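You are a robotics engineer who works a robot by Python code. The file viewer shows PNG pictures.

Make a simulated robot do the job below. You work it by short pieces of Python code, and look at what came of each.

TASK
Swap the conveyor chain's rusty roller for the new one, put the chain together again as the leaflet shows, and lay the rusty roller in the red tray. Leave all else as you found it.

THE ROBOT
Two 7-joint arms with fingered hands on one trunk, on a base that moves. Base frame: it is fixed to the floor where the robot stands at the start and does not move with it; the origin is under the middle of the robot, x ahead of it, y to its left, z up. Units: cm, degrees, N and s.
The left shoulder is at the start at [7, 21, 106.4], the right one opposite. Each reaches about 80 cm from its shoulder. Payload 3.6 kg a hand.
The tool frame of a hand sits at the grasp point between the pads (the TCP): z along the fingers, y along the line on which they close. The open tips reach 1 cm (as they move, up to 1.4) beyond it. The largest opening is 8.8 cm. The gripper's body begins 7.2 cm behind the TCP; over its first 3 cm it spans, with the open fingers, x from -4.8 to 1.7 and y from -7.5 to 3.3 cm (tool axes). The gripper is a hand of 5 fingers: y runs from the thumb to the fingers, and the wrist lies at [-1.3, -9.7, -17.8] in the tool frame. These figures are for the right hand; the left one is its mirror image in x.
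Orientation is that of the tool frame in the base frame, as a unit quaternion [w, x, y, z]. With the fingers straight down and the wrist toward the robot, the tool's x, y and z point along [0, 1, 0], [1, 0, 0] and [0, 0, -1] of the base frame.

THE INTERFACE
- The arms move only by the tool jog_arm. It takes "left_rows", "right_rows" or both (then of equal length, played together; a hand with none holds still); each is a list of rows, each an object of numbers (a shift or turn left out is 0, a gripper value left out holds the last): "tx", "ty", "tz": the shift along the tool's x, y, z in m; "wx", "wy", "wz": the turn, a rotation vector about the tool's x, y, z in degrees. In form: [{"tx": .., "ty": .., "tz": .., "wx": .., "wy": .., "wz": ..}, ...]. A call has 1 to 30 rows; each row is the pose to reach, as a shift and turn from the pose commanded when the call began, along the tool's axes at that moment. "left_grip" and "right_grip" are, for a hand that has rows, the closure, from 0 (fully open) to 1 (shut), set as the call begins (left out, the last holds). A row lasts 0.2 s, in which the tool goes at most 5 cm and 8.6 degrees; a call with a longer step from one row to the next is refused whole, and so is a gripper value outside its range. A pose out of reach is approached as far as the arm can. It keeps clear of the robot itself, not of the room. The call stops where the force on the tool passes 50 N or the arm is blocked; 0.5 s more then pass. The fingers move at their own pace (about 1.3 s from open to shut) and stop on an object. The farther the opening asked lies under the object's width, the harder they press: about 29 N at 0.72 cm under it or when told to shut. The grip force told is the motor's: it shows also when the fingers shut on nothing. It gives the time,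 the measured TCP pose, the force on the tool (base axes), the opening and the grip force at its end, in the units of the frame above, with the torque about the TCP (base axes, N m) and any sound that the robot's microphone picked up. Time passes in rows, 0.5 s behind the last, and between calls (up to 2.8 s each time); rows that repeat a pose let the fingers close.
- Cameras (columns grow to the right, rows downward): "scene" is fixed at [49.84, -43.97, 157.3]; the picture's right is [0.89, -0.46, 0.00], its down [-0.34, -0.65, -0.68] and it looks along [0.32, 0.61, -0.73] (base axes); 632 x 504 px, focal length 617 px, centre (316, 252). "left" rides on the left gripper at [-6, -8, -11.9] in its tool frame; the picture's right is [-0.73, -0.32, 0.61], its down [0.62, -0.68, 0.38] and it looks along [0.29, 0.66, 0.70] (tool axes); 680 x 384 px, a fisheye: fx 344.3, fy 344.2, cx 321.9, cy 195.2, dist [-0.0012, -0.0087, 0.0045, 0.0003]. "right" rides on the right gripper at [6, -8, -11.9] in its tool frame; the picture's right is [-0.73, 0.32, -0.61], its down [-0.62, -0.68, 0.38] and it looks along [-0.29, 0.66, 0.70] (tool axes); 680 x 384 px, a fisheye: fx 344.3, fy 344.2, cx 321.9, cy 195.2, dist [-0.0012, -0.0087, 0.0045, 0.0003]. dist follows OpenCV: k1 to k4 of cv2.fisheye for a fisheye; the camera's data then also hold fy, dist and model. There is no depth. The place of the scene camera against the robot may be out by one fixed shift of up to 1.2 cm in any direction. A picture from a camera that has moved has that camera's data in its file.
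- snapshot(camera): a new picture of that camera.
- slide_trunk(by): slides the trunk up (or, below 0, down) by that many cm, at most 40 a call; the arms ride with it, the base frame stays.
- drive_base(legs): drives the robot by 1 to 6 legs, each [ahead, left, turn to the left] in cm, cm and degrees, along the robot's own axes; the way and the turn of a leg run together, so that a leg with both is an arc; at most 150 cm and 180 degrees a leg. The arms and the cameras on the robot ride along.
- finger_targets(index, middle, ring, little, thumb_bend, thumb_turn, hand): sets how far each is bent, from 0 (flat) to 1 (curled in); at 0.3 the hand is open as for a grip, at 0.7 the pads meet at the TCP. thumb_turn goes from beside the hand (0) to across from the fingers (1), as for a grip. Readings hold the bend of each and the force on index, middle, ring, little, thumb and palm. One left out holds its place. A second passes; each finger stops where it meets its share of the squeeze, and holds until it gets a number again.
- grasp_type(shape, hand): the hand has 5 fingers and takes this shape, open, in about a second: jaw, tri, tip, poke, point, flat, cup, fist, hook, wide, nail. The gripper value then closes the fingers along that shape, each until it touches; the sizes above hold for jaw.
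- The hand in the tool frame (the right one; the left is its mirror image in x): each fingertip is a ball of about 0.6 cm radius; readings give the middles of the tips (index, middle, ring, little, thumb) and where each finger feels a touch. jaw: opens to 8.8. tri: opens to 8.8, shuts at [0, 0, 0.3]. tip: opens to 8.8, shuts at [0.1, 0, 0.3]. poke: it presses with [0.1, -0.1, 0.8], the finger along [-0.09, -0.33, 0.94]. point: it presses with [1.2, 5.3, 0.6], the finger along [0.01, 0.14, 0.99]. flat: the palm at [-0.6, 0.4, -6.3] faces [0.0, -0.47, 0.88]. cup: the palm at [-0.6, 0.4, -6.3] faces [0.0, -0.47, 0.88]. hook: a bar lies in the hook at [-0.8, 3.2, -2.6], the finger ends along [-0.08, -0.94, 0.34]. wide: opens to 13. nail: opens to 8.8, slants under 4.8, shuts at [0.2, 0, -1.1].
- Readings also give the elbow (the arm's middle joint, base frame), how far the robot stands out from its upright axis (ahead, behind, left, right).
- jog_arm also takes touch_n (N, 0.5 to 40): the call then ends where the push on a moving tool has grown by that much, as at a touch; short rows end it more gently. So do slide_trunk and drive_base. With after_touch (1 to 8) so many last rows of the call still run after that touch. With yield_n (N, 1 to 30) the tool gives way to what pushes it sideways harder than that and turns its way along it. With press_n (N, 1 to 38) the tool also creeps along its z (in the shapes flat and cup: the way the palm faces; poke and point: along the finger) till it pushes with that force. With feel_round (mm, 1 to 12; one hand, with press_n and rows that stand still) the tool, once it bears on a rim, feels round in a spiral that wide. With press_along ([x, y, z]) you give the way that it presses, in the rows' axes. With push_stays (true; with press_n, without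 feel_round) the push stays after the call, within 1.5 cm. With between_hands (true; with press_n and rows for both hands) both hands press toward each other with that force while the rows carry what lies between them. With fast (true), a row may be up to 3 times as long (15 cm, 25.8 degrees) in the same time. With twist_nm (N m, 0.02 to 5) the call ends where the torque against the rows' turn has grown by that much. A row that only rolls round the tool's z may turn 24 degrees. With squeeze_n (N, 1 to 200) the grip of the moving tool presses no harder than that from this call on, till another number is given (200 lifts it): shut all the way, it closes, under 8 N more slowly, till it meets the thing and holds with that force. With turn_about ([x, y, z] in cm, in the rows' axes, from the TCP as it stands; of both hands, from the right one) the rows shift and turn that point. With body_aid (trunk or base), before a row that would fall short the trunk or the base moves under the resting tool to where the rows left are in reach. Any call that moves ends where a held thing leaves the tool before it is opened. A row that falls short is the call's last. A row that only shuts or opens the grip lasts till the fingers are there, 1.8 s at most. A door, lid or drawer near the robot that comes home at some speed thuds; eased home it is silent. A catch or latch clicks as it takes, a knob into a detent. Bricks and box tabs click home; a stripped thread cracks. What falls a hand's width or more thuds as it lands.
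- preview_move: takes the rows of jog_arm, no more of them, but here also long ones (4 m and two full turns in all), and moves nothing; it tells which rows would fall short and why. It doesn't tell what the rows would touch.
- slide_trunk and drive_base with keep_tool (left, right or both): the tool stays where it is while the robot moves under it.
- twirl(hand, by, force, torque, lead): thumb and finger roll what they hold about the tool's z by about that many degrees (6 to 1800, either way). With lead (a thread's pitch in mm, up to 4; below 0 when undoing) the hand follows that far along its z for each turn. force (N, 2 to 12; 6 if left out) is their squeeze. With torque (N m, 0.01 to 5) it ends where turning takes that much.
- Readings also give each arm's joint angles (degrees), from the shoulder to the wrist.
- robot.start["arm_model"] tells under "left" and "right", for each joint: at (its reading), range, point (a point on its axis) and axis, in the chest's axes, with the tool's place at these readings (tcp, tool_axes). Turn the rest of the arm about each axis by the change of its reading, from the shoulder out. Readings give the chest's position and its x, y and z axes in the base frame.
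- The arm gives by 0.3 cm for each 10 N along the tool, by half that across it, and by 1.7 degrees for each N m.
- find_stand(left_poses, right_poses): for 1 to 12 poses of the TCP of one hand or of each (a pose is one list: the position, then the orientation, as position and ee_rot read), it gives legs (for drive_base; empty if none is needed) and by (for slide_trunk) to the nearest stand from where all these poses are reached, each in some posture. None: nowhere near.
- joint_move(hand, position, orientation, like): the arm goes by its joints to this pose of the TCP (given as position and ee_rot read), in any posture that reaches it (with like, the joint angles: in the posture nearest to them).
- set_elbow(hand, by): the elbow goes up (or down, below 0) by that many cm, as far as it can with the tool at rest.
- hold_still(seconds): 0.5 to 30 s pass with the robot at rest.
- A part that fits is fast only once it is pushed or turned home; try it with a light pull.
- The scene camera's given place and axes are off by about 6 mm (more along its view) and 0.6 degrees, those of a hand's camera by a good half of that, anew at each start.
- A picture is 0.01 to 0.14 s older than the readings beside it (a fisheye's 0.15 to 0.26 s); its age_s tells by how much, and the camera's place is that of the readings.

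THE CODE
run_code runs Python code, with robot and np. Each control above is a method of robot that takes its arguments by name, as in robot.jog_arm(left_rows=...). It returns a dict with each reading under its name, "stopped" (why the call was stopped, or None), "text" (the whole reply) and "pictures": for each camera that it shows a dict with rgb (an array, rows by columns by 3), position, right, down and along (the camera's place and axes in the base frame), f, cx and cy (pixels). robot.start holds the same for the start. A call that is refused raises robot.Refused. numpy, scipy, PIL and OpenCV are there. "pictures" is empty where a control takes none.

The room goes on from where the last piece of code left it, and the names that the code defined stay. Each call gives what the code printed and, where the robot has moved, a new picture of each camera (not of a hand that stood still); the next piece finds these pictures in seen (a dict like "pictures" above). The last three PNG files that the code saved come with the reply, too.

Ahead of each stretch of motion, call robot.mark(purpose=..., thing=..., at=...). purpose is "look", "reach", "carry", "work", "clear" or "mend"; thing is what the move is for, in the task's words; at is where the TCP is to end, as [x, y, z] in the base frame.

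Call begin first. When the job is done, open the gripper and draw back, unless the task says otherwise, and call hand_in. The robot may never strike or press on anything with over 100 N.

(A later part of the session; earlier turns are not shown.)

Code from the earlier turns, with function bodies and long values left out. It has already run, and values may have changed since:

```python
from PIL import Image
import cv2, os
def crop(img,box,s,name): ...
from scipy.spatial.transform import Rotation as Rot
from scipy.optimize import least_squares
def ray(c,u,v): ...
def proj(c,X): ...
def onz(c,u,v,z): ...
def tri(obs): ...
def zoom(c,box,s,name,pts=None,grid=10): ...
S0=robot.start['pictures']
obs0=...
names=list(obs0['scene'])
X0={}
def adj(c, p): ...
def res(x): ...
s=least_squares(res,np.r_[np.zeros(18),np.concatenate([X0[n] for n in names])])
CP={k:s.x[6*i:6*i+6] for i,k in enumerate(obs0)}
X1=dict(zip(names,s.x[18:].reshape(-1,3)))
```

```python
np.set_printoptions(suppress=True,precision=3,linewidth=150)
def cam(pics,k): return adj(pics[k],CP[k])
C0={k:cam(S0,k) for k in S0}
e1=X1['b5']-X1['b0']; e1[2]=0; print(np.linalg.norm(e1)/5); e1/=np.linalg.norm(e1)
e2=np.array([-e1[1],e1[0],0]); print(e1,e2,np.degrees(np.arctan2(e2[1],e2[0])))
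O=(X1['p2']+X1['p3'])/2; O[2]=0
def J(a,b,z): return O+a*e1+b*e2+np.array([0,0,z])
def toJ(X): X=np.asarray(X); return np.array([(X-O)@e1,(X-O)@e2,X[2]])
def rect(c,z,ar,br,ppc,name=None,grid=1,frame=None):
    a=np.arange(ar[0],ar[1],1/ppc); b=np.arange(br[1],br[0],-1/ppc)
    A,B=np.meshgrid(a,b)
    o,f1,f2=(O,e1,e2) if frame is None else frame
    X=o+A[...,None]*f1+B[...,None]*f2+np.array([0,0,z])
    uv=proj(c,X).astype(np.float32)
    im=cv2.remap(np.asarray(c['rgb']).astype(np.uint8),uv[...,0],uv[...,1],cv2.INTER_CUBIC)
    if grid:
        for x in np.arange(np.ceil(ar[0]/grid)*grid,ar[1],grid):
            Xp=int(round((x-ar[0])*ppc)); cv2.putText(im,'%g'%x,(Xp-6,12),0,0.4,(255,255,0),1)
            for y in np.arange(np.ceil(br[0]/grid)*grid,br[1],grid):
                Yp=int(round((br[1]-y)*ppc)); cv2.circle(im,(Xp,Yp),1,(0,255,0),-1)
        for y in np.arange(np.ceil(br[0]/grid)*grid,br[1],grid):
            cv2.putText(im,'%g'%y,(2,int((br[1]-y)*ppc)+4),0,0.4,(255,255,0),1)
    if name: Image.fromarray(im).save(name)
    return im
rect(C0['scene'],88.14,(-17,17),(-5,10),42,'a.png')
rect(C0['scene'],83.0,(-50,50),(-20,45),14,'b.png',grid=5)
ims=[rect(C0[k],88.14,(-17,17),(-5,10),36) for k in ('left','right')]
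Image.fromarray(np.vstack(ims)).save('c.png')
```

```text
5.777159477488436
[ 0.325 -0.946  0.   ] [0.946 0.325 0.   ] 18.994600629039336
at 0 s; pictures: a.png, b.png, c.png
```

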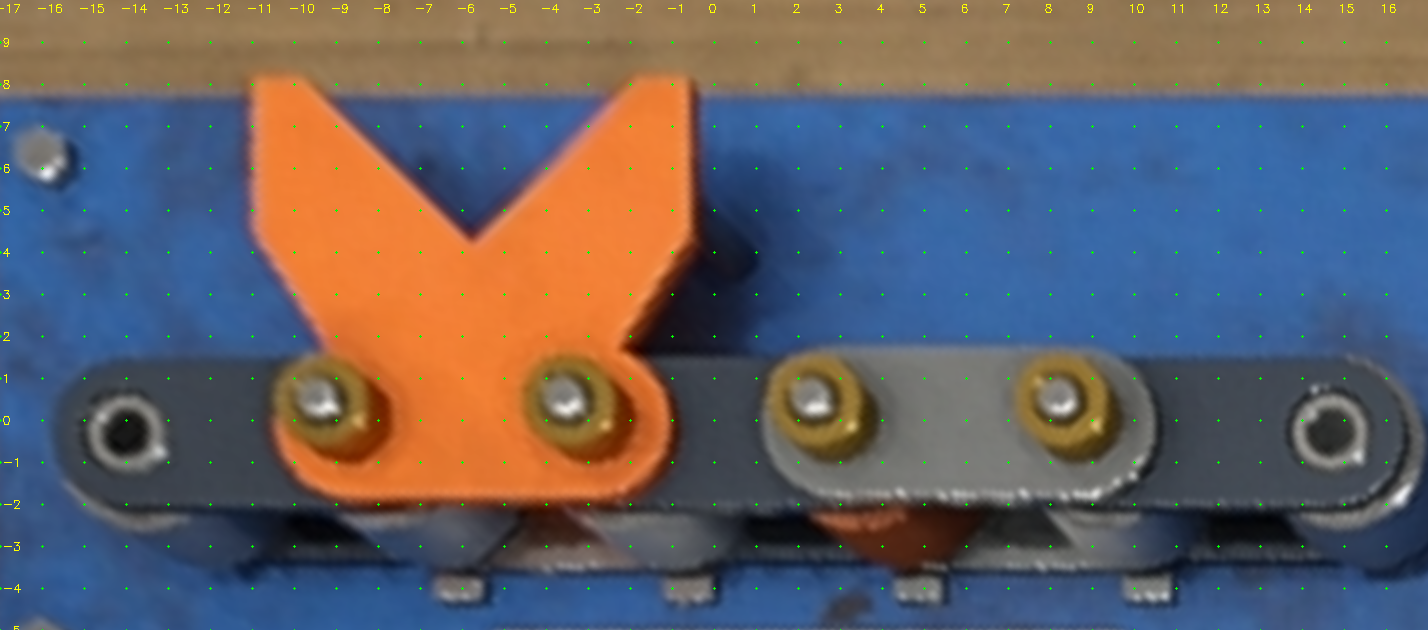

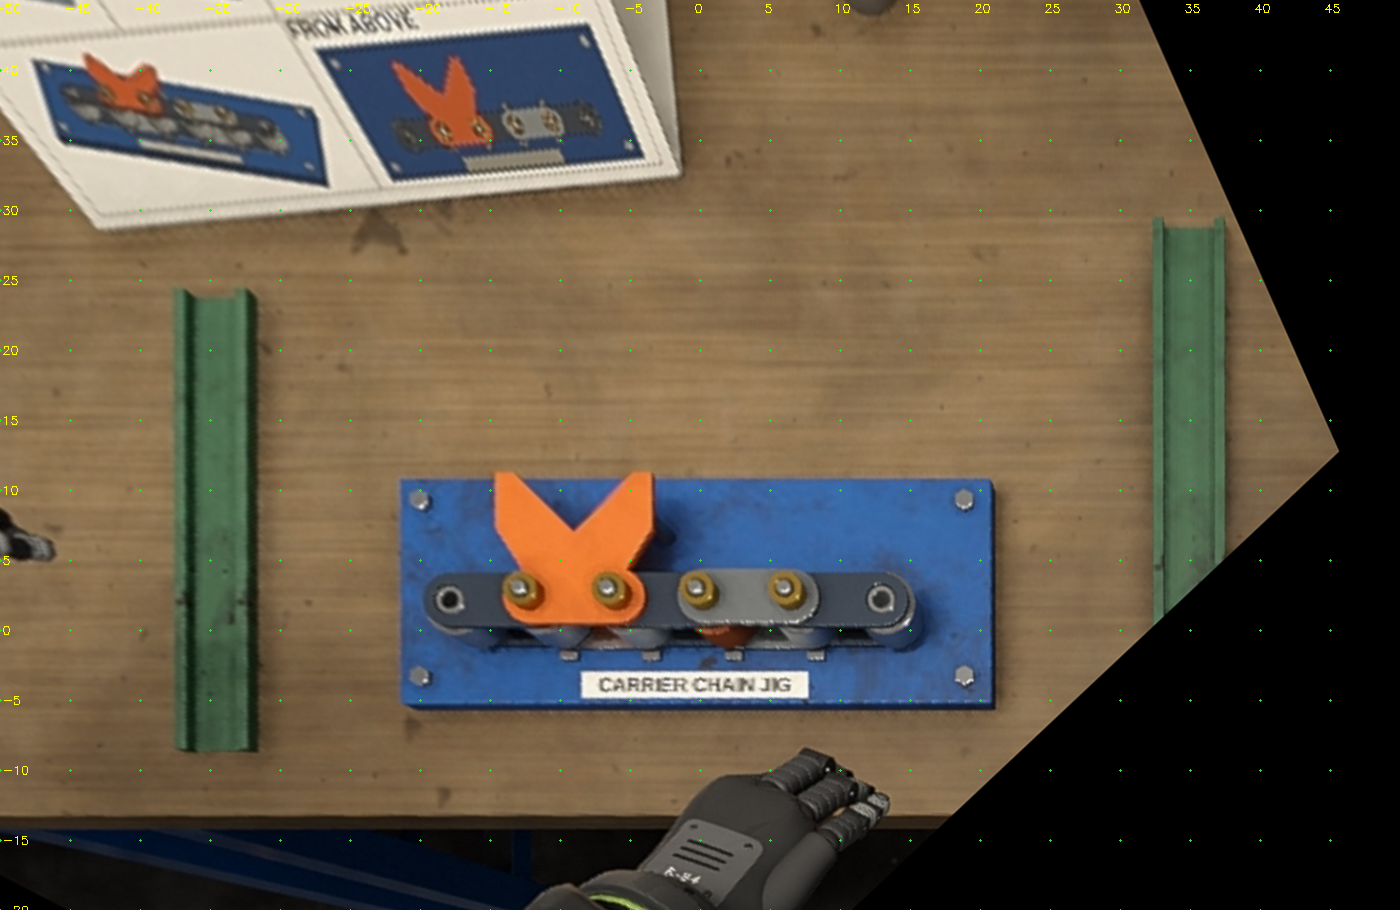

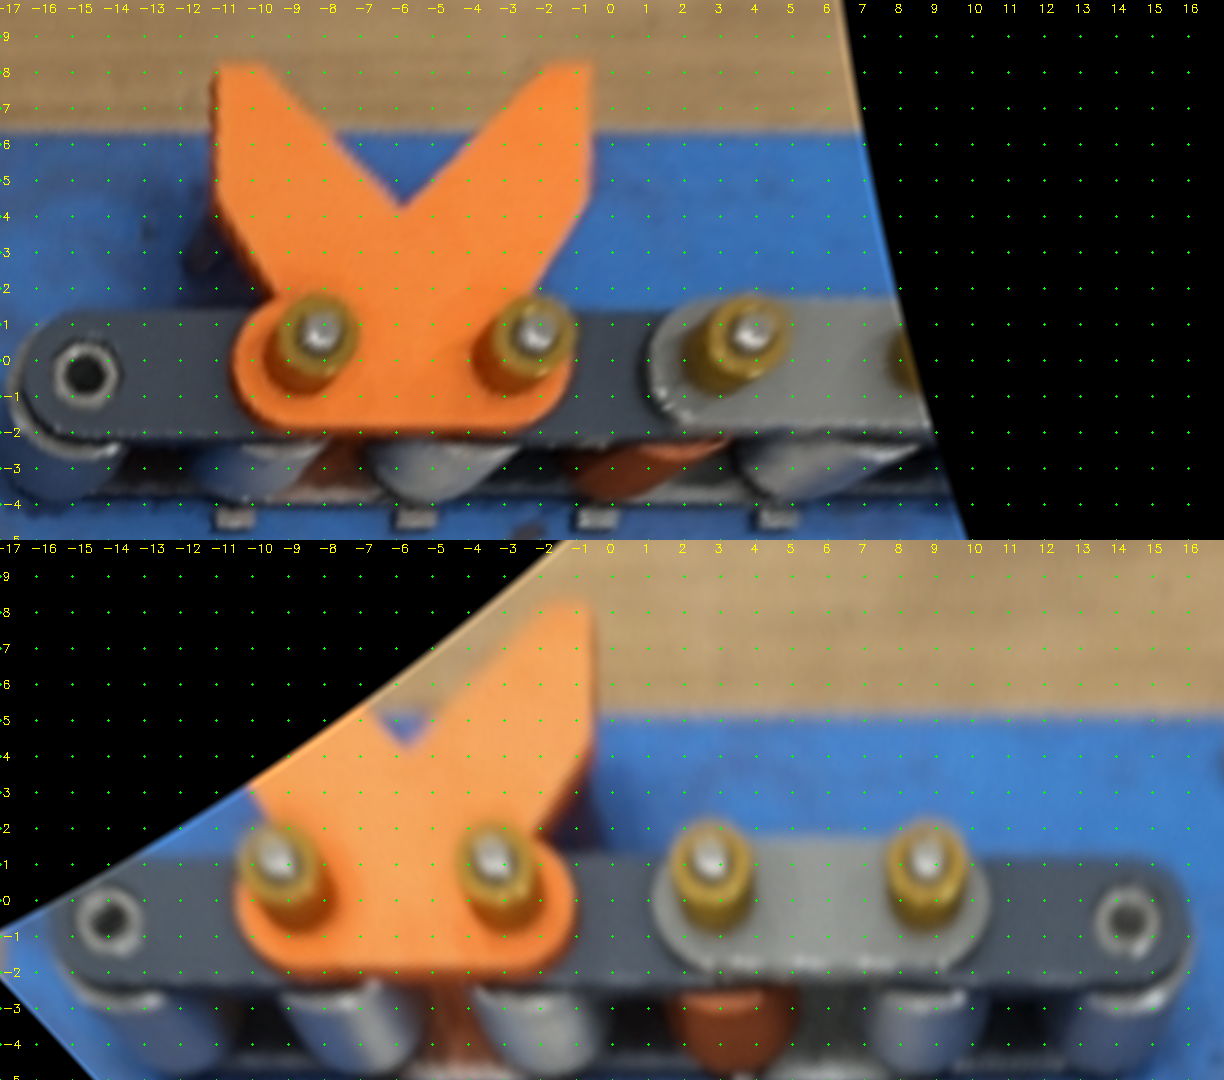

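```python
zoom(S0['scene'],(560,340,632,410),12,'a.png')
zoom(S0['scene'],(75,150,270,280),7,'b.png')
zoom(S0['left'],(260,200,480,384),6,'c.png')
for z in (82.8,85): print('tray',toJ(onz(C0['right'],399,188,z)),onz(C0['right'],399,188,z))
for z in (84.8,85.1,85.4): print('roller',toJ(onz(C0['scene'],528.4,217.0,z)),onz(C0['scene'],528.4,217.0,z))
print(O@e2,O@e1)
```

```text
tray [47.228  6.19  82.8  ] [ 90.151 -39.842  82.8  ]
tray [44.553  3.927 85.   ] [ 87.14  -38.049  85.   ]
roller [12.008 46.425 84.8  ] [116.731   6.556  84.8  ]
roller [12.117 46.091 85.1  ] [116.451   6.345  85.1  ]
roller [12.225 45.757 85.4  ] [116.171   6.133  85.4  ]
66.08411836272994 19.786466519254205
at 0 s; pictures: a.png, b.png, c.png
```

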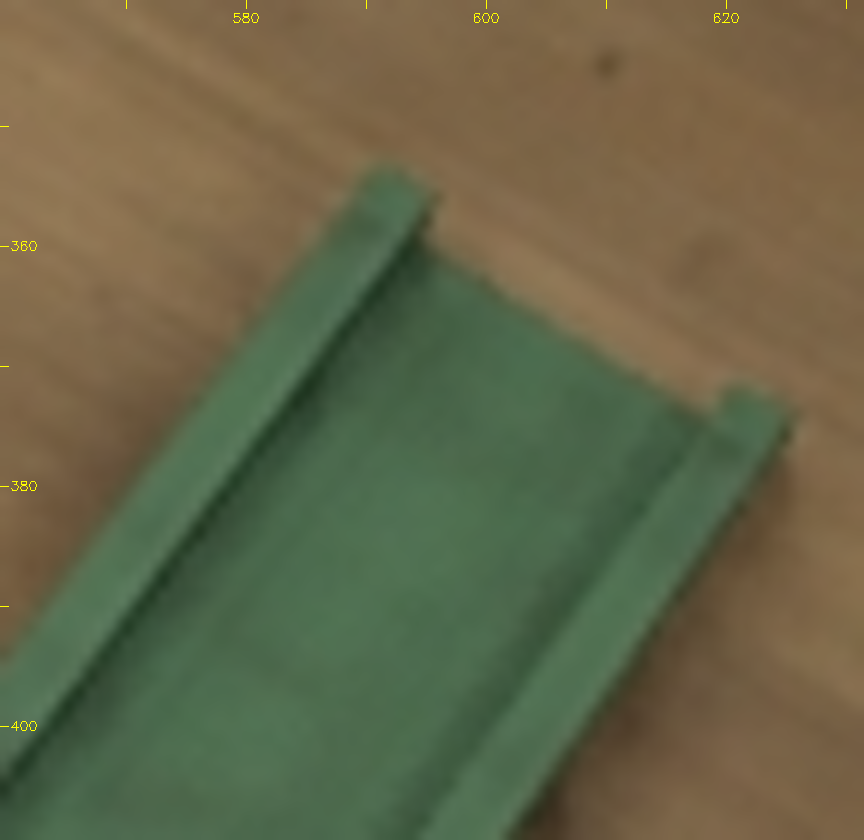

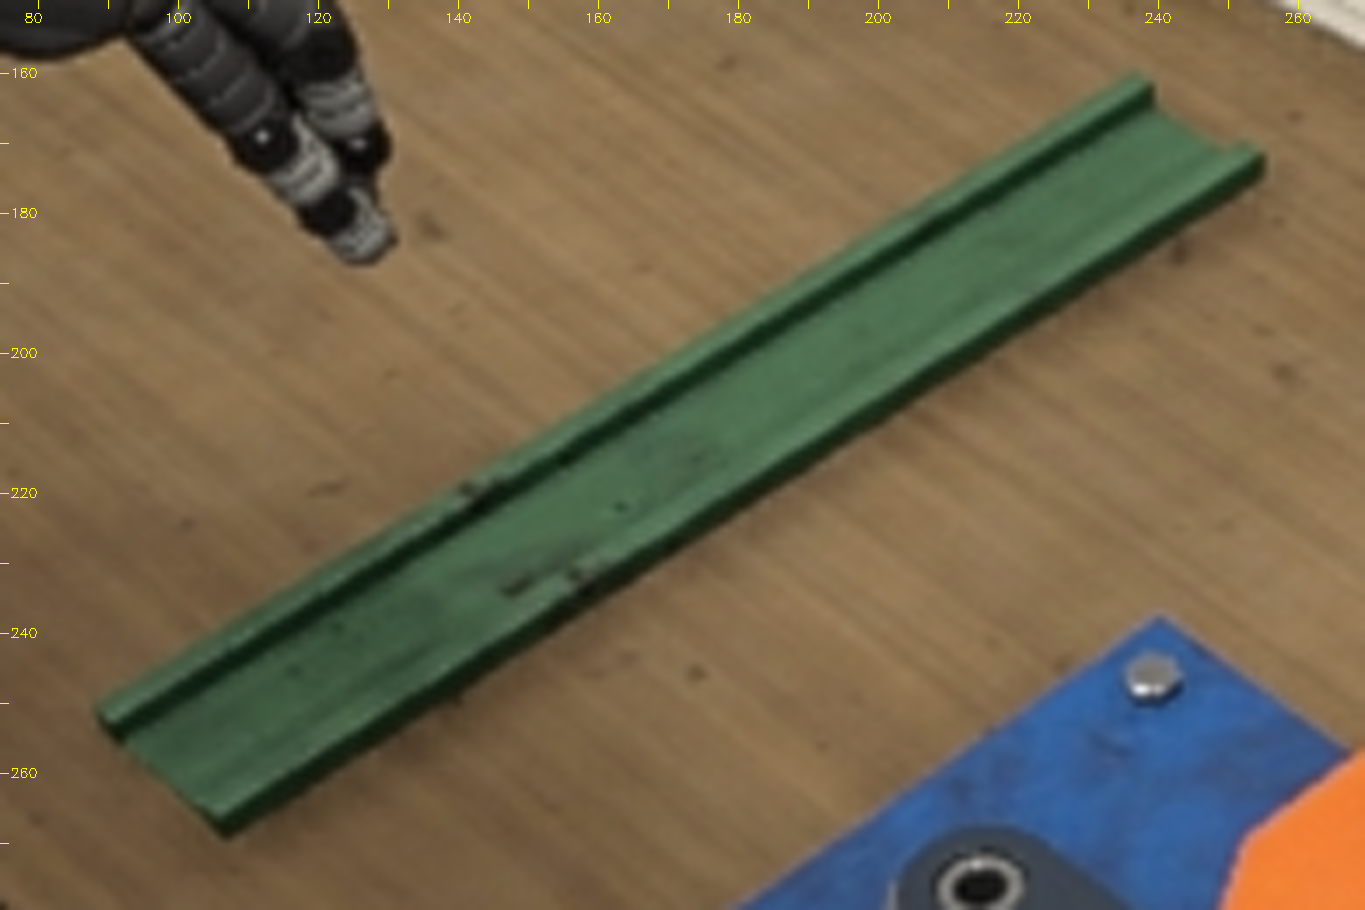

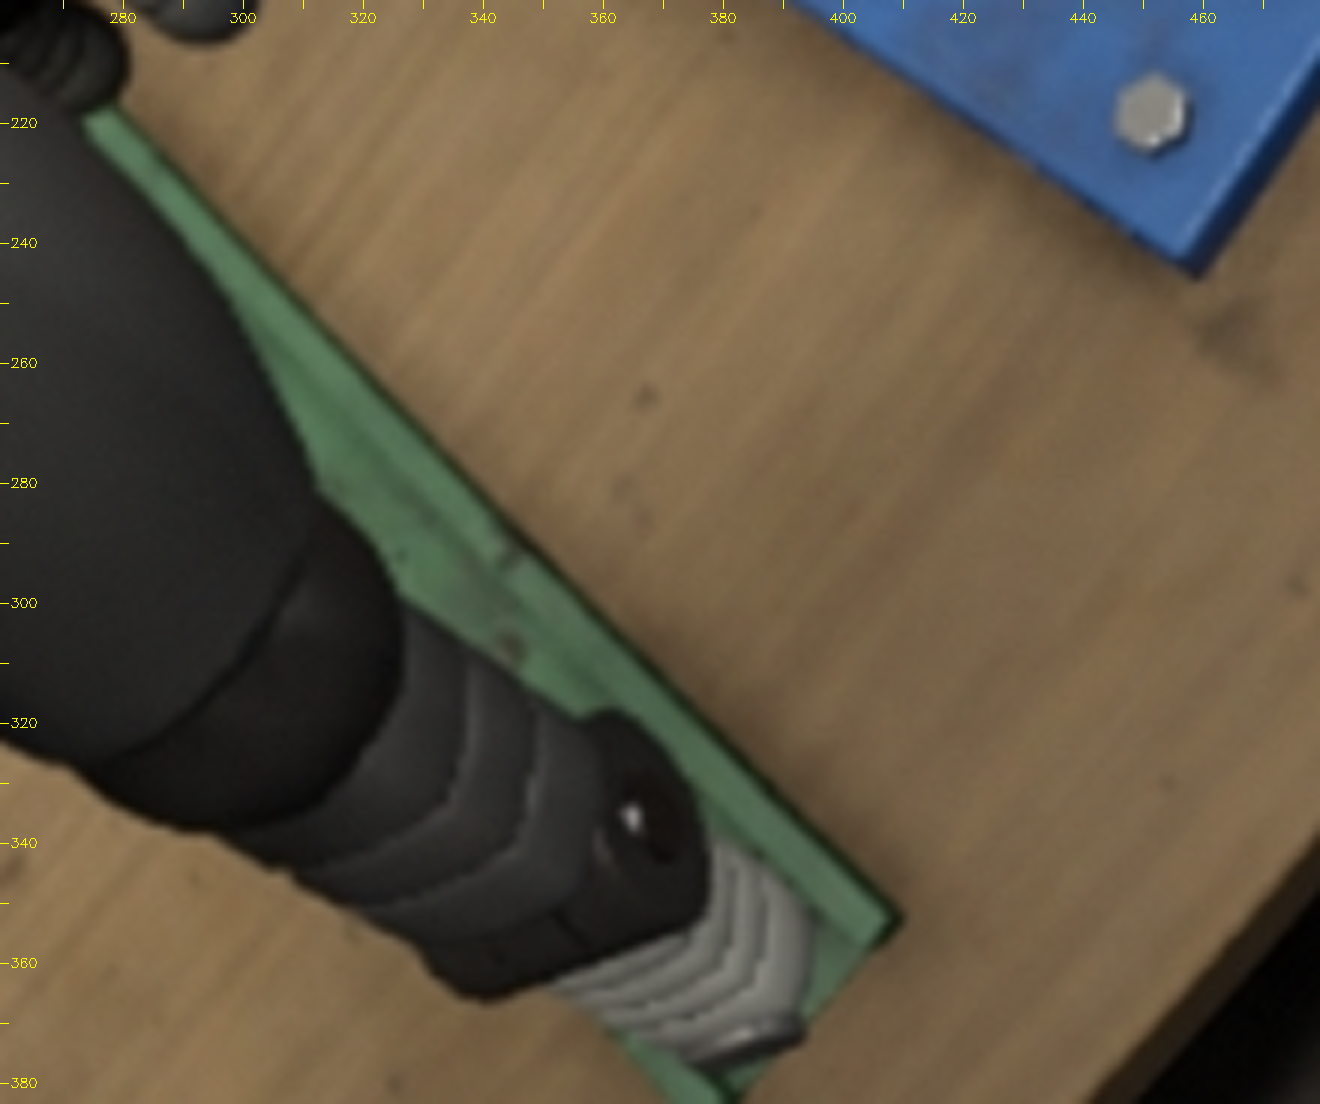

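```python
def T2(*o):
    X,e=tri([(C0[k],u,v) for k,u,v in o]); return toJ(X).round(2),e
print('table spot',T2(('scene',173.9,245.6),('left',367.2,265.5)))
print('rail mark',T2(('scene',157.1,231.8),('left',344.7,292.2)))
print('rack floor mark',T2(('scene',148,233.2),('left',344.3,307.3)))
print('rail corner top',T2(('scene',106.3,265.8),('left',407.7,352.2)))
print('rail corner bottom',T2(('scene',106.9,269.3),('left',410.4,352.4)))
print('jig corner top',T2(('scene',163.4,291.3),('left',457.5,242.5)))
print('jig corner bottom',T2(('scene',164.8,295.2),('left',459.3,246)))
print('R rail corner',T2(('scene',591,352.5),('right',340.5,61.5)),T2(('scene',625.8,374.2),('right',360.5,74.5)))
rect(C0['right'],83.9,(10,60),(-20,40),18,'a.png',grid=2)
rect(C0['scene'],83.9,(-42,-22),(-14,28),25,'b.png',grid=1)
rect(C0['scene'],83.9,(24,44),(-4,32),25,'c.png',grid=1)
def quat(R):
    q=Rot.from_matrix(R).as_quat(); return [q[3],q[0],q[1],q[2]]
def Rq(q): return Rot.from_quat([q[1],q[2],q[3],q[0]]).as_matrix()
def Rt(yaw=0,tilt=0):
    # yaw: about world z from the jig's frame; tilt: fingers lean forward (deg)
    R=np.array([-e1,e2,[0,0,-1]]).T
    return Rot.from_euler('z',yaw,degrees=True).as_matrix()@R@Rot.from_euler('x',-tilt,degrees=True).as_matrix()
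print(Rt(),np.linalg.det(Rt()))
def pose(p,R): return [float(x) for x in p]+[float(x) for x in quat(R)]
Lp=[pose(J(-8.66,0,89),Rt()),pose(J(0,0,88),Rt()),pose(J(-34,0,85),Rt()),pose(J(0,0,97),Rt())]
Rp=[pose(J(8.66,0,89),Rt()),pose(J(2.9,0,86),Rt()),pose(J(35,5,85),Rt()),pose(J(47,6,86),Rt()),pose(J(0,0,97),Rt())]
print(robot.find_stand(left_poses=Lp,right_poses=Rp))
print(robot.find_stand(left_poses=Lp,right_poses=Rp+[pose(J(12,46,85),Rt())]))
print(robot.find_stand(left_poses=Lp,right_poses=Rp+[pose(J(12,46,85),Rt(0,30))]))
print(robot.find_stand(right_poses=[pose(J(12,46,85),Rt())]))
```

```text
table spot (array([-28.71,   2.34,  82.27]), [array([ 0., -0.]), array([0.1, 0. ])])
rail mark (array([-32.62,   1.99,  83.13]), [array([ 0., -0.]), array([0.1, 0. ])])
rack floor mark (array([-34.08,   1.06,  82.54]), [array([ 0.2, -0.3]), array([0.5, 0.2])])
rail corner top (array([-32.32,  -8.36,  83.03]), [array([-0.3,  0.3]), array([-0.4, -0.4])])
rail corner bottom (array([-32.37,  -8.4 ,  82.24]), [array([-0.,  0.]), array([-0., -0.])])
jig corner top (array([-20.76,  -5.56,  83.71]), [array([-0.1,  0.2]), array([-0.3, -0.2])])
jig corner bottom (array([-20.87,  -5.46,  82.57]), [array([-0.2,  0.2]), array([-0.3, -0.2])])
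R rail corner (array([32.26, 29.5 , 83.04]), [array([-0., -0.]), array([0., 0.])]) (array([37.39, 29.26, 83.32]), [array([-0. , -0.4]), array([0. , 0.3])])
[[-0.325  0.946  0.   ]
 [ 0.946  0.325  0.   ]
 [ 0.     0.    -1.   ]] 1.0
{'stopped': None, 'text': 'legs: [[22.5, -15.0, 0.0], [0.0, 0.0, 15.0]]\nby: 0.0', 'legs': [[22.5, -15.0, 0.0], [0.0, 0.0, 15.0]], 'by': 0.0, 'pictures': {}}
{'stopped': None, 'text': 'legs: [[45.0, -7.5, 0.0], [0.0, 0.0, 60.0]]\nby: 30.0', 'legs': [[45.0, -7.5, 0.0], [0.0, 0.0, 60.0]], 'by': 30.0, 'pictures': {}}
{'stopped': None, 'text': 'legs: [[37.5, -15.0, 0.0], [0.0, 0.0, 30.0]]\nby: -20.0', 'legs': [[37.5, -15.0, 0.0], [0.0, 0.0, 30.0]], 'by': -20.0, 'pictures': {}}
{'stopped': None, 'text': 'legs: [[52.5, 0.0, 0.0], [0.0, 0.0, 15.0]]\nby: 0.0', 'legs': [[52.5, 0.0, 0.0], [0.0, 0.0, 15.0]], 'by': 0.0, 'pictures': {}}
at 0 s; pictures: scene, a.png, b.png, c.png
```

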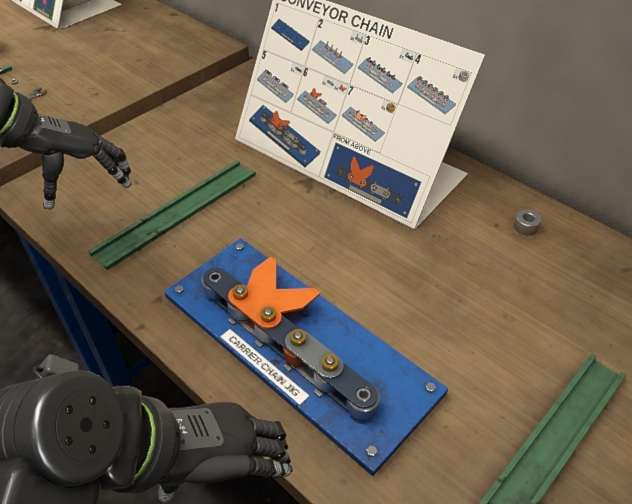

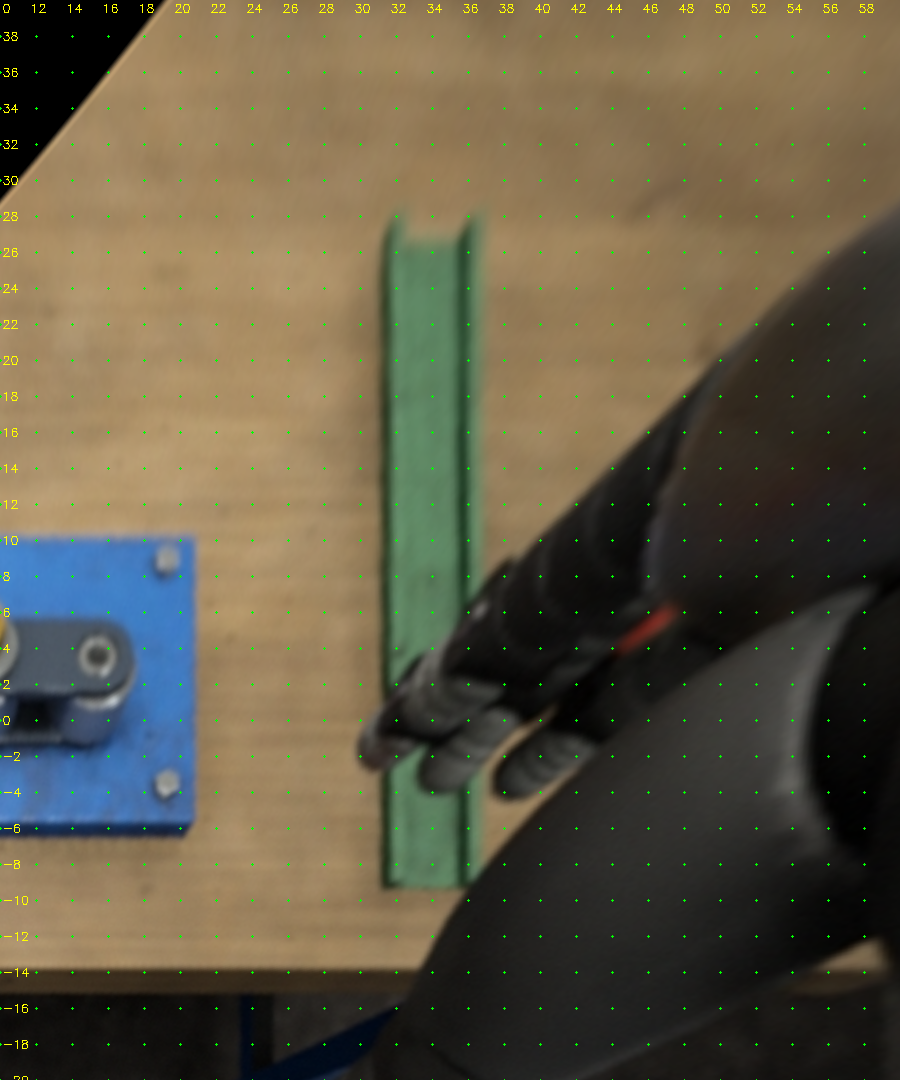

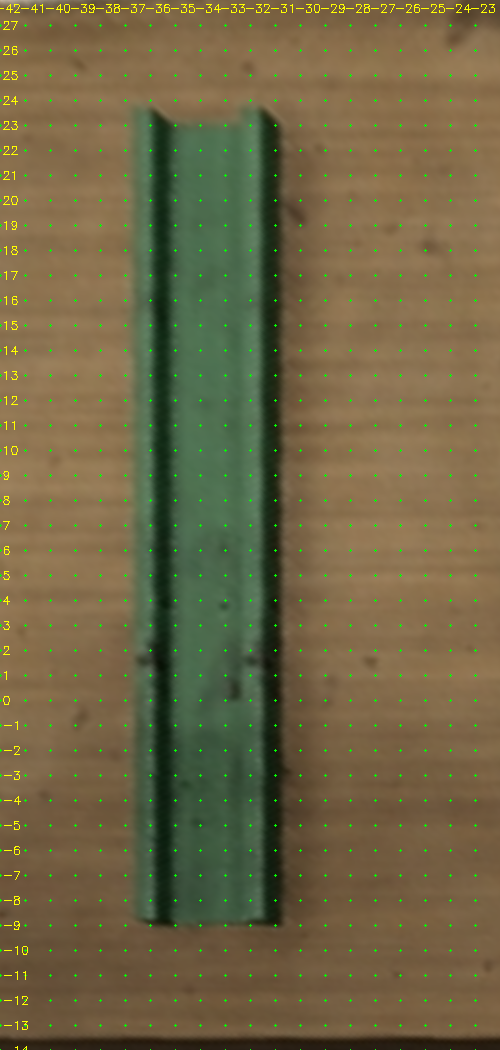

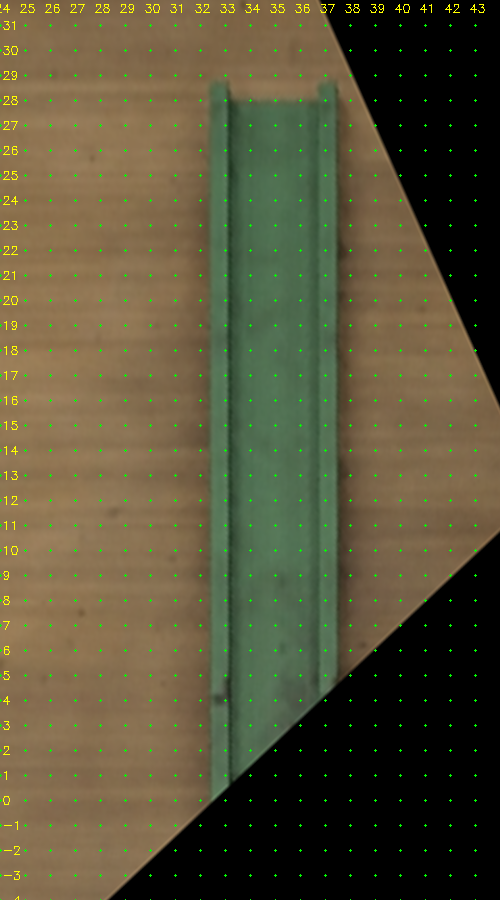

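```python
def bright(c,g=0.55):
    d=dict(c); d['rgb']=(255*(np.asarray(c['rgb'])/255.)**g).astype(np.uint8); return d
zoom(bright(C0['right']),(0,130,520,384),2.7,'a.png',grid=20)
zoom(bright(C0['left']),(440,0,680,384),3,'b.png',grid=20)
zoom(bright(C0['scene']),(0,190,260,504),4,'c.png',grid=20)
for n,k,u,v in [('R foot1 front','right',238,330),('R foot1 other','right',325,305),('R leg','right',270,305),('R foot2 front','right',376,382),('L foot','left',636,124),('L leg top','left',645,30)]:
    print(n,[toJ(onz(C0[k],u,v,z)).round(1) for z in (0,4,20)])
print(toJ([0,0,0]))
```

```text
R foot1 front [array([ 57.5, -10.4,   0. ]), array([ 55.8, -11. ,   4. ]), array([ 48.8, -13.4,  20. ])]
R foot1 other [array([95.6,  7.7,  0. ]), array([92.6,  6.4,  4. ]), array([80.4,  1.6, 20. ])]
R leg [array([69.2,  1.9,  0. ]), array([67.1,  0.9,  4. ]), array([58.5, -3.2, 20. ])]
R foot2 front [array([128.5, -24.4,   0. ]), array([124.3, -24.5,   4. ]), array([107.5, -24.9,  20. ])]
L foot [array([57. , -8.4,  0. ]), array([54.3, -8.8,  4. ]), array([ 43.2, -10.2,  20. ])]
L leg top [array([107.4,  -0.4,   0. ]), array([102.9,  -1.1,   4. ]), array([84.9, -3.7, 20. ])]
[-19.786 -66.084   0.   ]
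at 0 s; pictures: a.png, b.png, c.png
```

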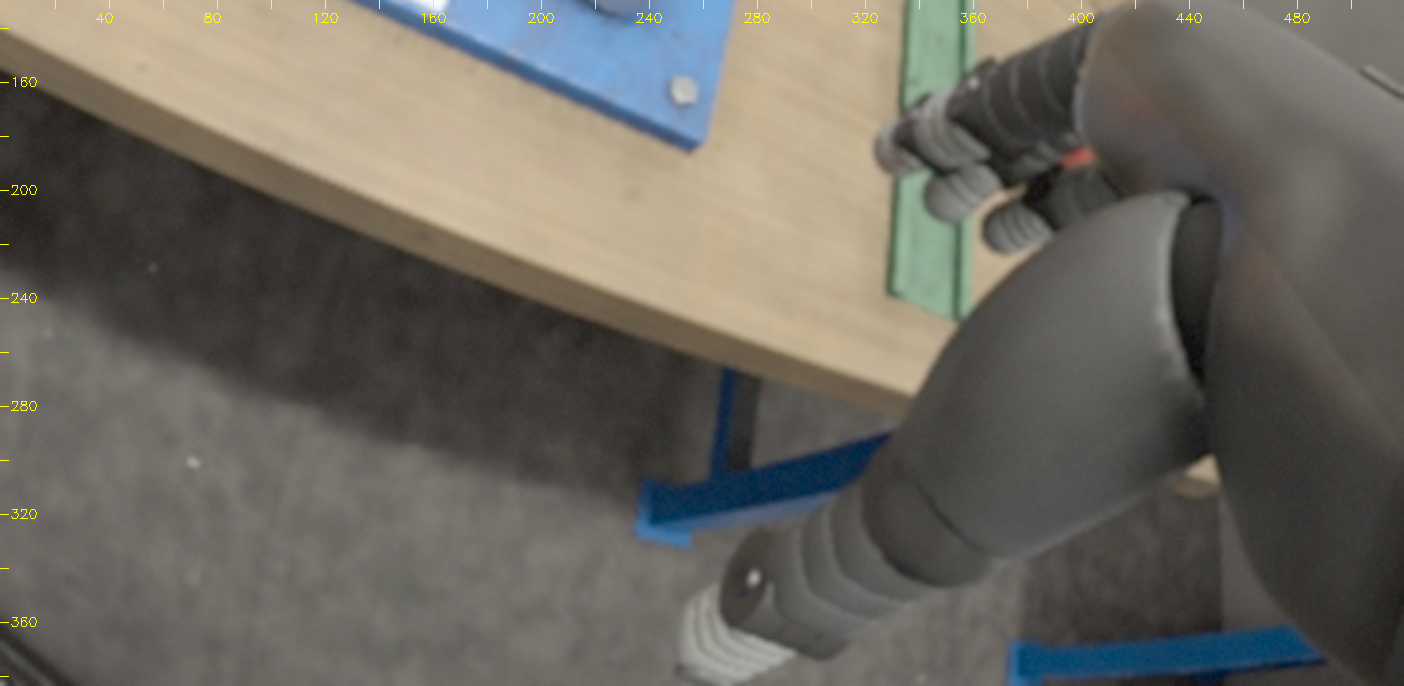

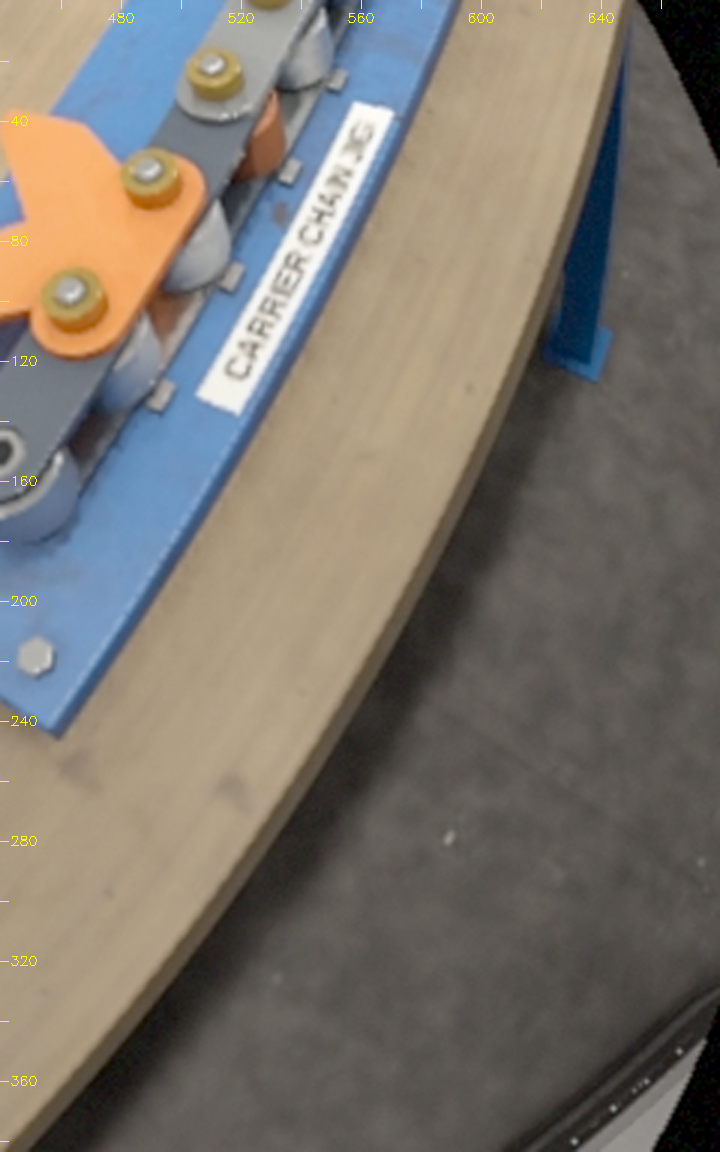

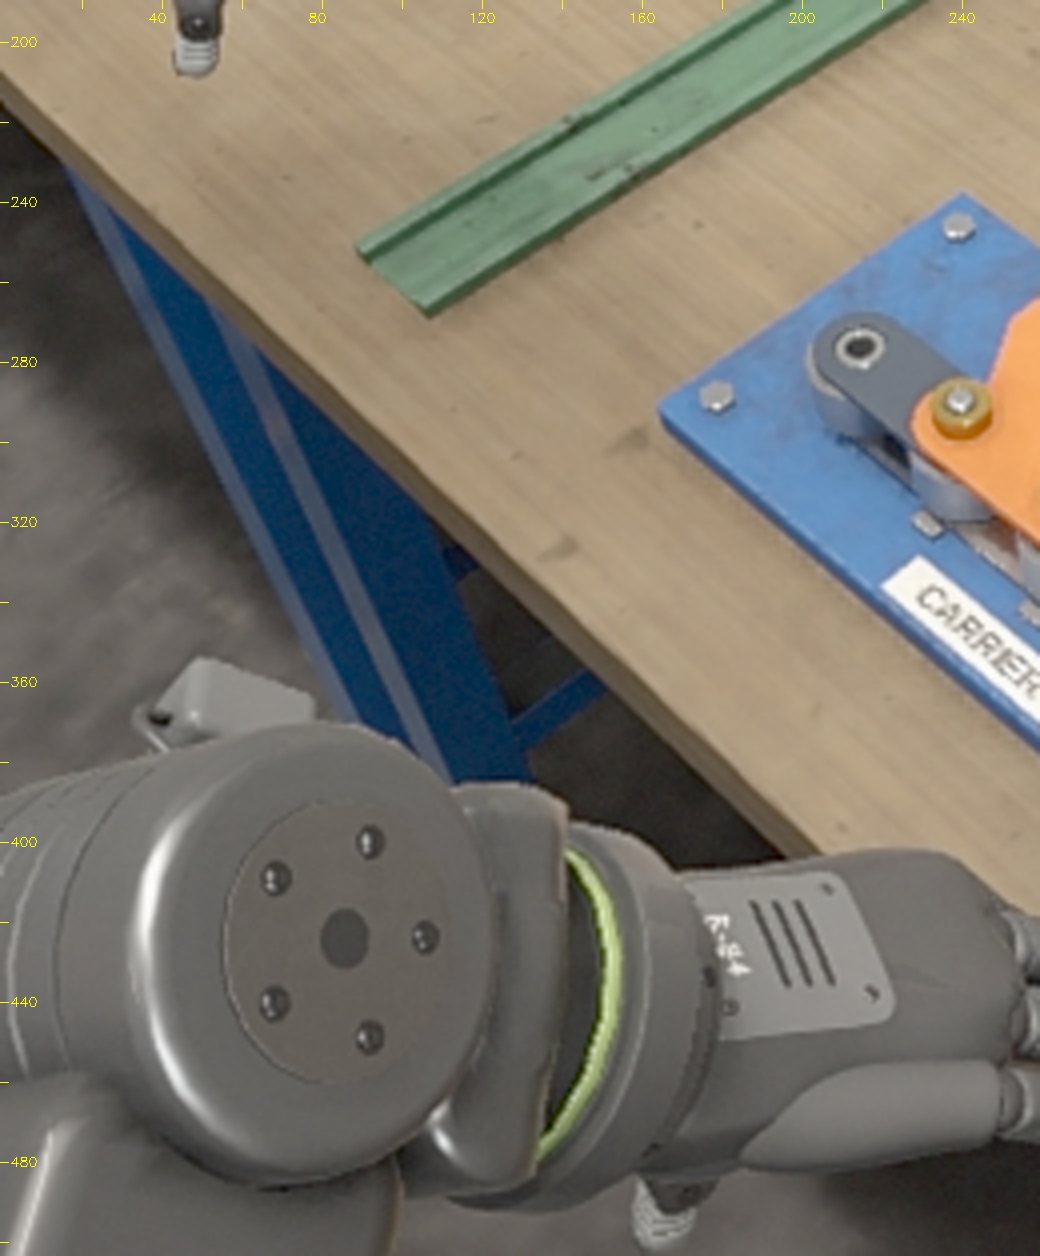

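```python
AM=robot.start['arm_model']
def fk(h,q):
    m=AM[h]; T=np.eye(4); pts=[]
    for i in range(7):
        ax=np.array(m['axis'][i]); p=np.array(m['point'][i])
        pts.append(T[:3,:3]@p+T[:3,3])
        Ri=Rot.from_rotvec(ax/np.linalg.norm(ax)*np.radians(q[i]-m['at'][i])).as_matrix()
        Ti=np.eye(4);Ti[:3,:3]=Ri;Ti[:3,3]=p-Ri@p; T=T@Ti
    return T[:3,:3]@np.array(m['tcp'])+T[:3,3], T[:3,:3]@np.array(m['tool_axes']).T, pts
def ik(h,p,R,stand,zc,q0=None):
    a,b,psi=stand; c=J(a,b,zc); Rc=Rot.from_euler('z',19+psi,degrees=True).as_matrix()
    pl=Rc.T@(p-c); Rl=Rc.T@R; rg=np.array(AM[h]['range']); mid=rg.mean(1); hw=(rg[:,1]-rg[:,0])/2
    def f(q):
        P_,R_,_=fk(h,q); return np.r_[(P_-pl)*5,Rot.from_matrix(R_@Rl.T).as_rotvec()*150,0.6*((q-mid)/hw)**3]
    q0=np.clip(AM[h]['at'] if q0 is None else q0,rg[:,0]+1,rg[:,1]-1)
    s=least_squares(f,q0,bounds=(rg[:,0],rg[:,1])); P_,R_,pts=fk(h,s.x)
    return np.linalg.norm(P_-pl), s.x, np.min(np.minimum(s.x-rg[:,0],rg[:,1]-s.x)), toJ(Rc@pts[3]+c)
tg=[('left',J(-8.66,0,89)),('left',J(0,0,88)),('left',J(-34.8,2,84)),('left',J(-24,4,83.5)),('left',J(0,0,96)),('right',J(8.66,0,89)),('right',J(2.9,0,86)),('right',J(2.9,0,96)),('right',J(34.8,3,84)),('right',J(50,5,86))]
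for st in [(3,-54,0),(3,-48,0),(3,-42,0)]:
  for zc in (106.4,116,126):
    out=[ik(h,p,Rt(),st,zc) for h,p in tg]
    print(st,zc,[(round(o[0],1),int(o[2])) for o in out])
for st in [(0,-40,40),(0,-38,30),(0,-38,40),(-3,-36,25),(3,-40,50)]:
  for zc in (106.4,116):
    o=ik('right',J(12,46.7,84),Rt(),st,zc); print(st,zc,round(o[0],2),o[1].round(0),o[3].round(0))
print([onz(C0['left'],650,367,z).round(1) for z in (20,30,40)],[onz(C0['right'],12,368,z).round(1) for z in (20,30,40)])
```

```text
(3, -54, 0) 106.4 [(np.float64(0.0), 17), (np.float64(0.0), 18), (np.float64(0.0), 27), (np.float64(0.0), 23), (np.float64(0.0), 18), (np.float64(0.0), 20), (np.float64(0.0), 20), (np.float64(0.0), 19), (np.float64(0.0), 27), (np.float64(0.0), 0)]
(3, -54, 0) 116 [(np.float64(0.0), 17), (np.float64(0.0), 17), (np.float64(0.0), 35), (np.float64(0.0), 29), (np.float64(0.0), 18), (np.float64(0.0), 20), (np.float64(0.0), 20), (np.float64(0.0), 20), (np.float64(0.0), 34), (np.float64(0.0), 0)]
(3, -54, 0) 126 [(np.float64(0.0), 18), (np.float64(0.0), 16), (np.float64(0.0), 43), (np.float64(0.0), 36), (np.float64(0.0), 16), (np.float64(0.0), 20), (np.float64(0.0), 21), (np.float64(0.0), 20), (np.float64(0.0), 24), (np.float64(0.4), 0)]
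(3, -48, 0) 106.4 [(np.float64(0.0), 15), (np.float64(0.0), 17), (np.float64(0.0), 26), (np.float64(0.0), 20), (np.float64(0.0), 17), (np.float64(0.0), 18), (np.float64(0.0), 19), (np.float64(0.0), 18), (np.float64(0.0), 23), (np.float64(0.0), 6)]
(3, -48, 0) 116 [(np.float64(0.0), 13), (np.float64(0.0), 14), (np.float64(0.0), 36), (np.float64(0.0), 26), (np.float64(0.0), 16), (np.float64(0.0), 17), (np.float64(0.0), 17), (np.float64(0.0), 19), (np.float64(0.0), 27), (np.float64(0.0), 8)]
(3, -48, 0) 126 [(np.float64(0.0), 13), (np.float64(0.0), 11), (np.float64(0.0), 44), (np.float64(0.0), 33), (np.float64(0.0), 13), (np.float64(0.0), 15), (np.float64(0.0), 16), (np.float64(0.0), 17), (np.float64(0.0), 14), (np.float64(0.0), 11)]
(3, -42, 0) 106.4 [(np.float64(0.0), 5), (np.float64(0.0), 14), (np.float64(0.0), 20), (np.float64(0.0), 14), (np.float64(0.0), 15), (np.float64(0.0), 11), (np.float64(0.0), 18), (np.float64(0.0), 18), (np.float64(0.0), 15), (np.float64(0.0), 11)]
(3, -42, 0) 116 [(np.float64(0.0), 9), (np.float64(0.0), 11), (np.float64(0.0), 26), (np.float64(0.0), 21), (np.float64(0.0), 14), (np.float64(0.0), 14), (np.float64(0.0), 14), (np.float64(0.0), 18), (np.float64(0.0), 20), (np.float64(0.0), 14)]
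(3, -42, 0) 126 [(np.float64(0.0), 6), (np.float64(0.0), 6), (np.float64(0.0), 38), (np.float64(0.0), 30), (np.float64(0.0), 10), (np.float64(0.0), 10), (np.float64(0.0), 11), (np.float64(0.0), 14), (np.float64(0.0), 7), (np.float64(0.0), 24)]
(0, -40, 40) 106.4 0.0 [  85.   59.  -93.   37. -100.   49. -156.] [ 19.   9. 105.]
(0, -40, 40) 116 0.02 [  71.   47.  -83.   15.  -93.   39. -170.] [ 14.   9. 109.]
(0, -38, 30) 106.4 0.0 [  87.   45.  -96.   34. -100.   49. -155.] [ 20.   9. 105.]
(0, -38, 30) 116 0.25 [  74.   33.  -86.   12.  -95.   39. -168.] [ 14.   8. 109.]
(0, -38, 40) 106.4 0.0 [  86.   66.  -95.   51. -105.   50. -147.] [ 23.   9. 105.]
(0, -38, 40) 116 0.0 [  72.   60.  -91.   40. -102.   38. -149.] [ 20.  10. 110.]
(-3, -36, 25) 106.4 0.0 [  87.   44.  -97.   40. -101.   49. -153.] [ 21.   9. 105.]
(-3, -36, 25) 116 0.0 [  75.   36.  -91.   23.  -98.   39. -161.] [ 16.   9. 109.]
(3, -40, 50) 106.4 0.0 [  82.   76.  -89.   49. -105.   50. -149.] [ 22.   9. 105.]
(3, -40, 50) 116 0.0 [  65.   69.  -85.   39.  -99.   38. -151.] [ 19.  10. 110.]
[array([21.3,  0.5, 20. ]), array([23.6,  2.4, 30. ]), array([25.9,  4.2, 40. ])] [array([26.3, -0.1, 20. ]), array([28.3, -1.5, 30. ]), array([30.2, -2.8, 40. ])]
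at 0 s; pictures: none, as the robot has not moved
```

```python
LAST=dict(robot.start)
LOG=[]
def upd(r):
    global LAST
    LAST={**LAST,**{k:v for k,v in r.items() if k!='pictures'}}; LOG.append(r); return r
def tcp(h): return np.array(LAST[h+'_position'],float), Rq(LAST[h+'_ee_rot'])
def ang(R): # yaw, and the lean of tool z, in the jig's frame
    Rr=R@Rt().T; return np.round([Rot.from_matrix(Rr).as_rotvec(degrees=True)@v for v in (e1,e2,np.array([0,0,1.]))],2)
def show(h,r=None):
    r=LAST if r is None else r
    F=np.array(r[h+'_contact_force'])
    print(h,'t',r['time'],'J',toJ(r[h+'_position']).round(2),'rot',ang(Rq(r[h+'_ee_rot'])),'F',np.round([F@e1,F@e2,F[2]],1),'w',r[h+'_gripper_width'],'g',r[h+'_grasp_force'],'ff',r[h+'_finger forces'],'stop',r['stopped'])
def tips(h,r=None):
    r=LAST if r is None else r
    p=np.array(r[h+'_position']);R=Rq(r[h+'_ee_rot'])
    return np.array([toJ(p+R@np.array(t)) for t in r[h+'_fingertips']])
def leg_to(a,b,psi):
    x,y,hd=LAST['robot x, y, heading']; th=np.radians(19+psi-hd)
    d=(J(a,b,0)-[x,y,0]); v=Rot.from_euler('z',-np.radians(hd)-th/2).as_matrix()@d/np.sinc(th/2/np.pi)
    return [round(float(v[0]),1),round(float(v[1]),1),round(float(np.degrees(th)),1)]
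L=leg_to(4,-49,0); print(L)
robot.mark(purpose='reach',thing='conveyor chain',at=[float(x) for x in J(24,3,103.6)])
r=upd(robot.drive_base(legs=[L])); print(r['text'])
r=upd(robot.grasp_type(shape='tri',hand='right'))
r=upd(robot.grasp_type(shape='tri',hand='left')); print(r['text'])
show('left');show('right')
```

```text
[20.8, -20.7, 18.9]
time: 2.4
left_position: [64.55, 22.25, 103.44]
left_ee_rot: [-0.002, 0.581, 0.814, -0.002]
left_contact_force: [-0.5, 0.0, -0.2]
left_moment: [-0.01, 0.0, -0.01]
left_gripper_width: 8.75
left_grasp_force: 0.0
left_shape: jaw
left_bend: [0.3, 0.3, 0.3, 0.3, 0.3, 0.97]
left_finger forces: [0.1, 0.0, 0.0, 0.0, 0.0, 0.0]
left_fingertips: [[-0.46, 4.85, 0.16], [0.92, 4.98, 0.29], [2.33, 5.03, -0.05], [3.6, 4.78, -1.54], [-0.01, -5.0, 0.05]]
left_joint angles: [115.1, 60.8, -91.9, 112.9, 79.8, -81.0, 53.0]
left_elbow: [30.15, 34.35, 113.83]
right_position: [80.13, -17.92, 103.55]
right_ee_rot: [-0.001, 0.58, 0.815, -0.001]
right_contact_force: [-0.3, 0.1, -0.8]
right_moment: [-0.03, 0.01, 0.01]
right_gripper_width: 8.75
right_grasp_force: 0.0
right_shape: jaw
right_bend: [0.3, 0.3, 0.3, 0.3, 0.3, 0.97]
right_finger forces: [0.0, 0.0, 0.1, 0.0, 0.0, 0.1]
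right_fingertips: [[0.58, 4.9, 0.19], [-0.89, 4.98, 0.25], [-2.36, 4.98, -0.01], [-3.64, 4.77, -1.57], [0.03, -5.01, 0.08]]
right_joint angles: [115.1, 52.2, -93.0, 109.9, -101.1, 80.9, -121.3]
right_elbow: [62.26, -49.8, 115.14]
trunk travel left (down, up): [-60.0, 34.0]
robot x, y, heading: [23.85, -17.36, 18.9]
stands out: [59.5, 26.7, 53.0, 50.1]
chest position: [24.09, -16.97, 106.47]
chest axes: [[0.9456, 0.3254, -0.0034], [-0.3254, 0.9456, 0.0002], [0.0033, 0.0009, 1.0]]
time: 4.2
left_position: [64.41, 22.28, 103.7]
left_ee_rot: [-0.001, 0.581, 0.814, -0.001]
left_contact_force: [-0.2, 0.0, -0.6]
left_moment: [0.0, 0.04, -0.02]
left_gripper_width: 8.6
left_grasp_force: 0.1
left_shape: tri
left_bend: [0.31, 0.3, 0.93, 0.92, 0.3, 0.97]
left_finger forces: [0.0, 0.1, 0.0, 0.0, 0.0, 0.0]
left_fingertips: [[-0.7, 4.93, 0.26], [0.75, 5.02, 0.33], [2.1, -0.6, -4.37], [3.11, -0.89, -4.71], [-0.01, -5.0, 0.05]]
left_joint angles: [115.2, 60.8, -91.9, 112.9, 79.8, -81.0, 53.0]
left_elbow: [30.15, 34.35, 113.83]
right_position: [79.9, -17.94, 103.69]
right_ee_rot: [0.0, 0.58, 0.815, 0.0]
right_contact_force: [0.1, -0.3, 0.4]
right_moment: [-0.02, -0.03, 0.01]
right_gripper_width: 8.64
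right_grasp_force: 0.1
right_shape: tri
right_bend: [0.31, 0.3, 0.95, 0.96, 0.3, 0.97]
right_finger forces: [0.0, 0.1, 0.0, 0.0, 0.0, 0.0]
right_fingertips: [[0.72, 4.95, 0.22], [-0.7, 5.0, 0.29], [-2.11, -0.63, -4.54], [-3.01, -0.69, -5.08], [0.03, -5.01, 0.08]]
right_joint angles: [115.2, 52.2, -93.0, 110.0, -101.2, 80.9, -121.2]
right_elbow: [62.26, -49.8, 115.14]
trunk travel left (down, up): [-60.0, 34.0]
robot x, y, heading: [23.85, -17.36, 18.9]
stands out: [59.4, 26.7, 53.0, 50.0]
chest position: [23.84, -17.04, 106.35]
chest axes: [[0.9456, 0.3254, -0.0027], [-0.3254, 0.9456, -0.0002], [0.0025, 0.001, 1.0]]
left t 4.2 J [-19.89   2.07 103.7 ] rot [-0.16  0.03 -0.03] F [-0.1 -0.2 -0.6] w 8.6 g 0.1 ff [0.0, 0.1, 0.0, 0.0, 0.0, 0.0] stop None
right t 4.2 J [ 23.18   3.63 103.69] rot [0.   0.   0.13] F [ 0.3 -0.   0.4] w 8.64 g 0.1 ff [0.0, 0.1, 0.0, 0.0, 0.0, 0.0] stop None
at 4 s; pictures: scene, right, left
```

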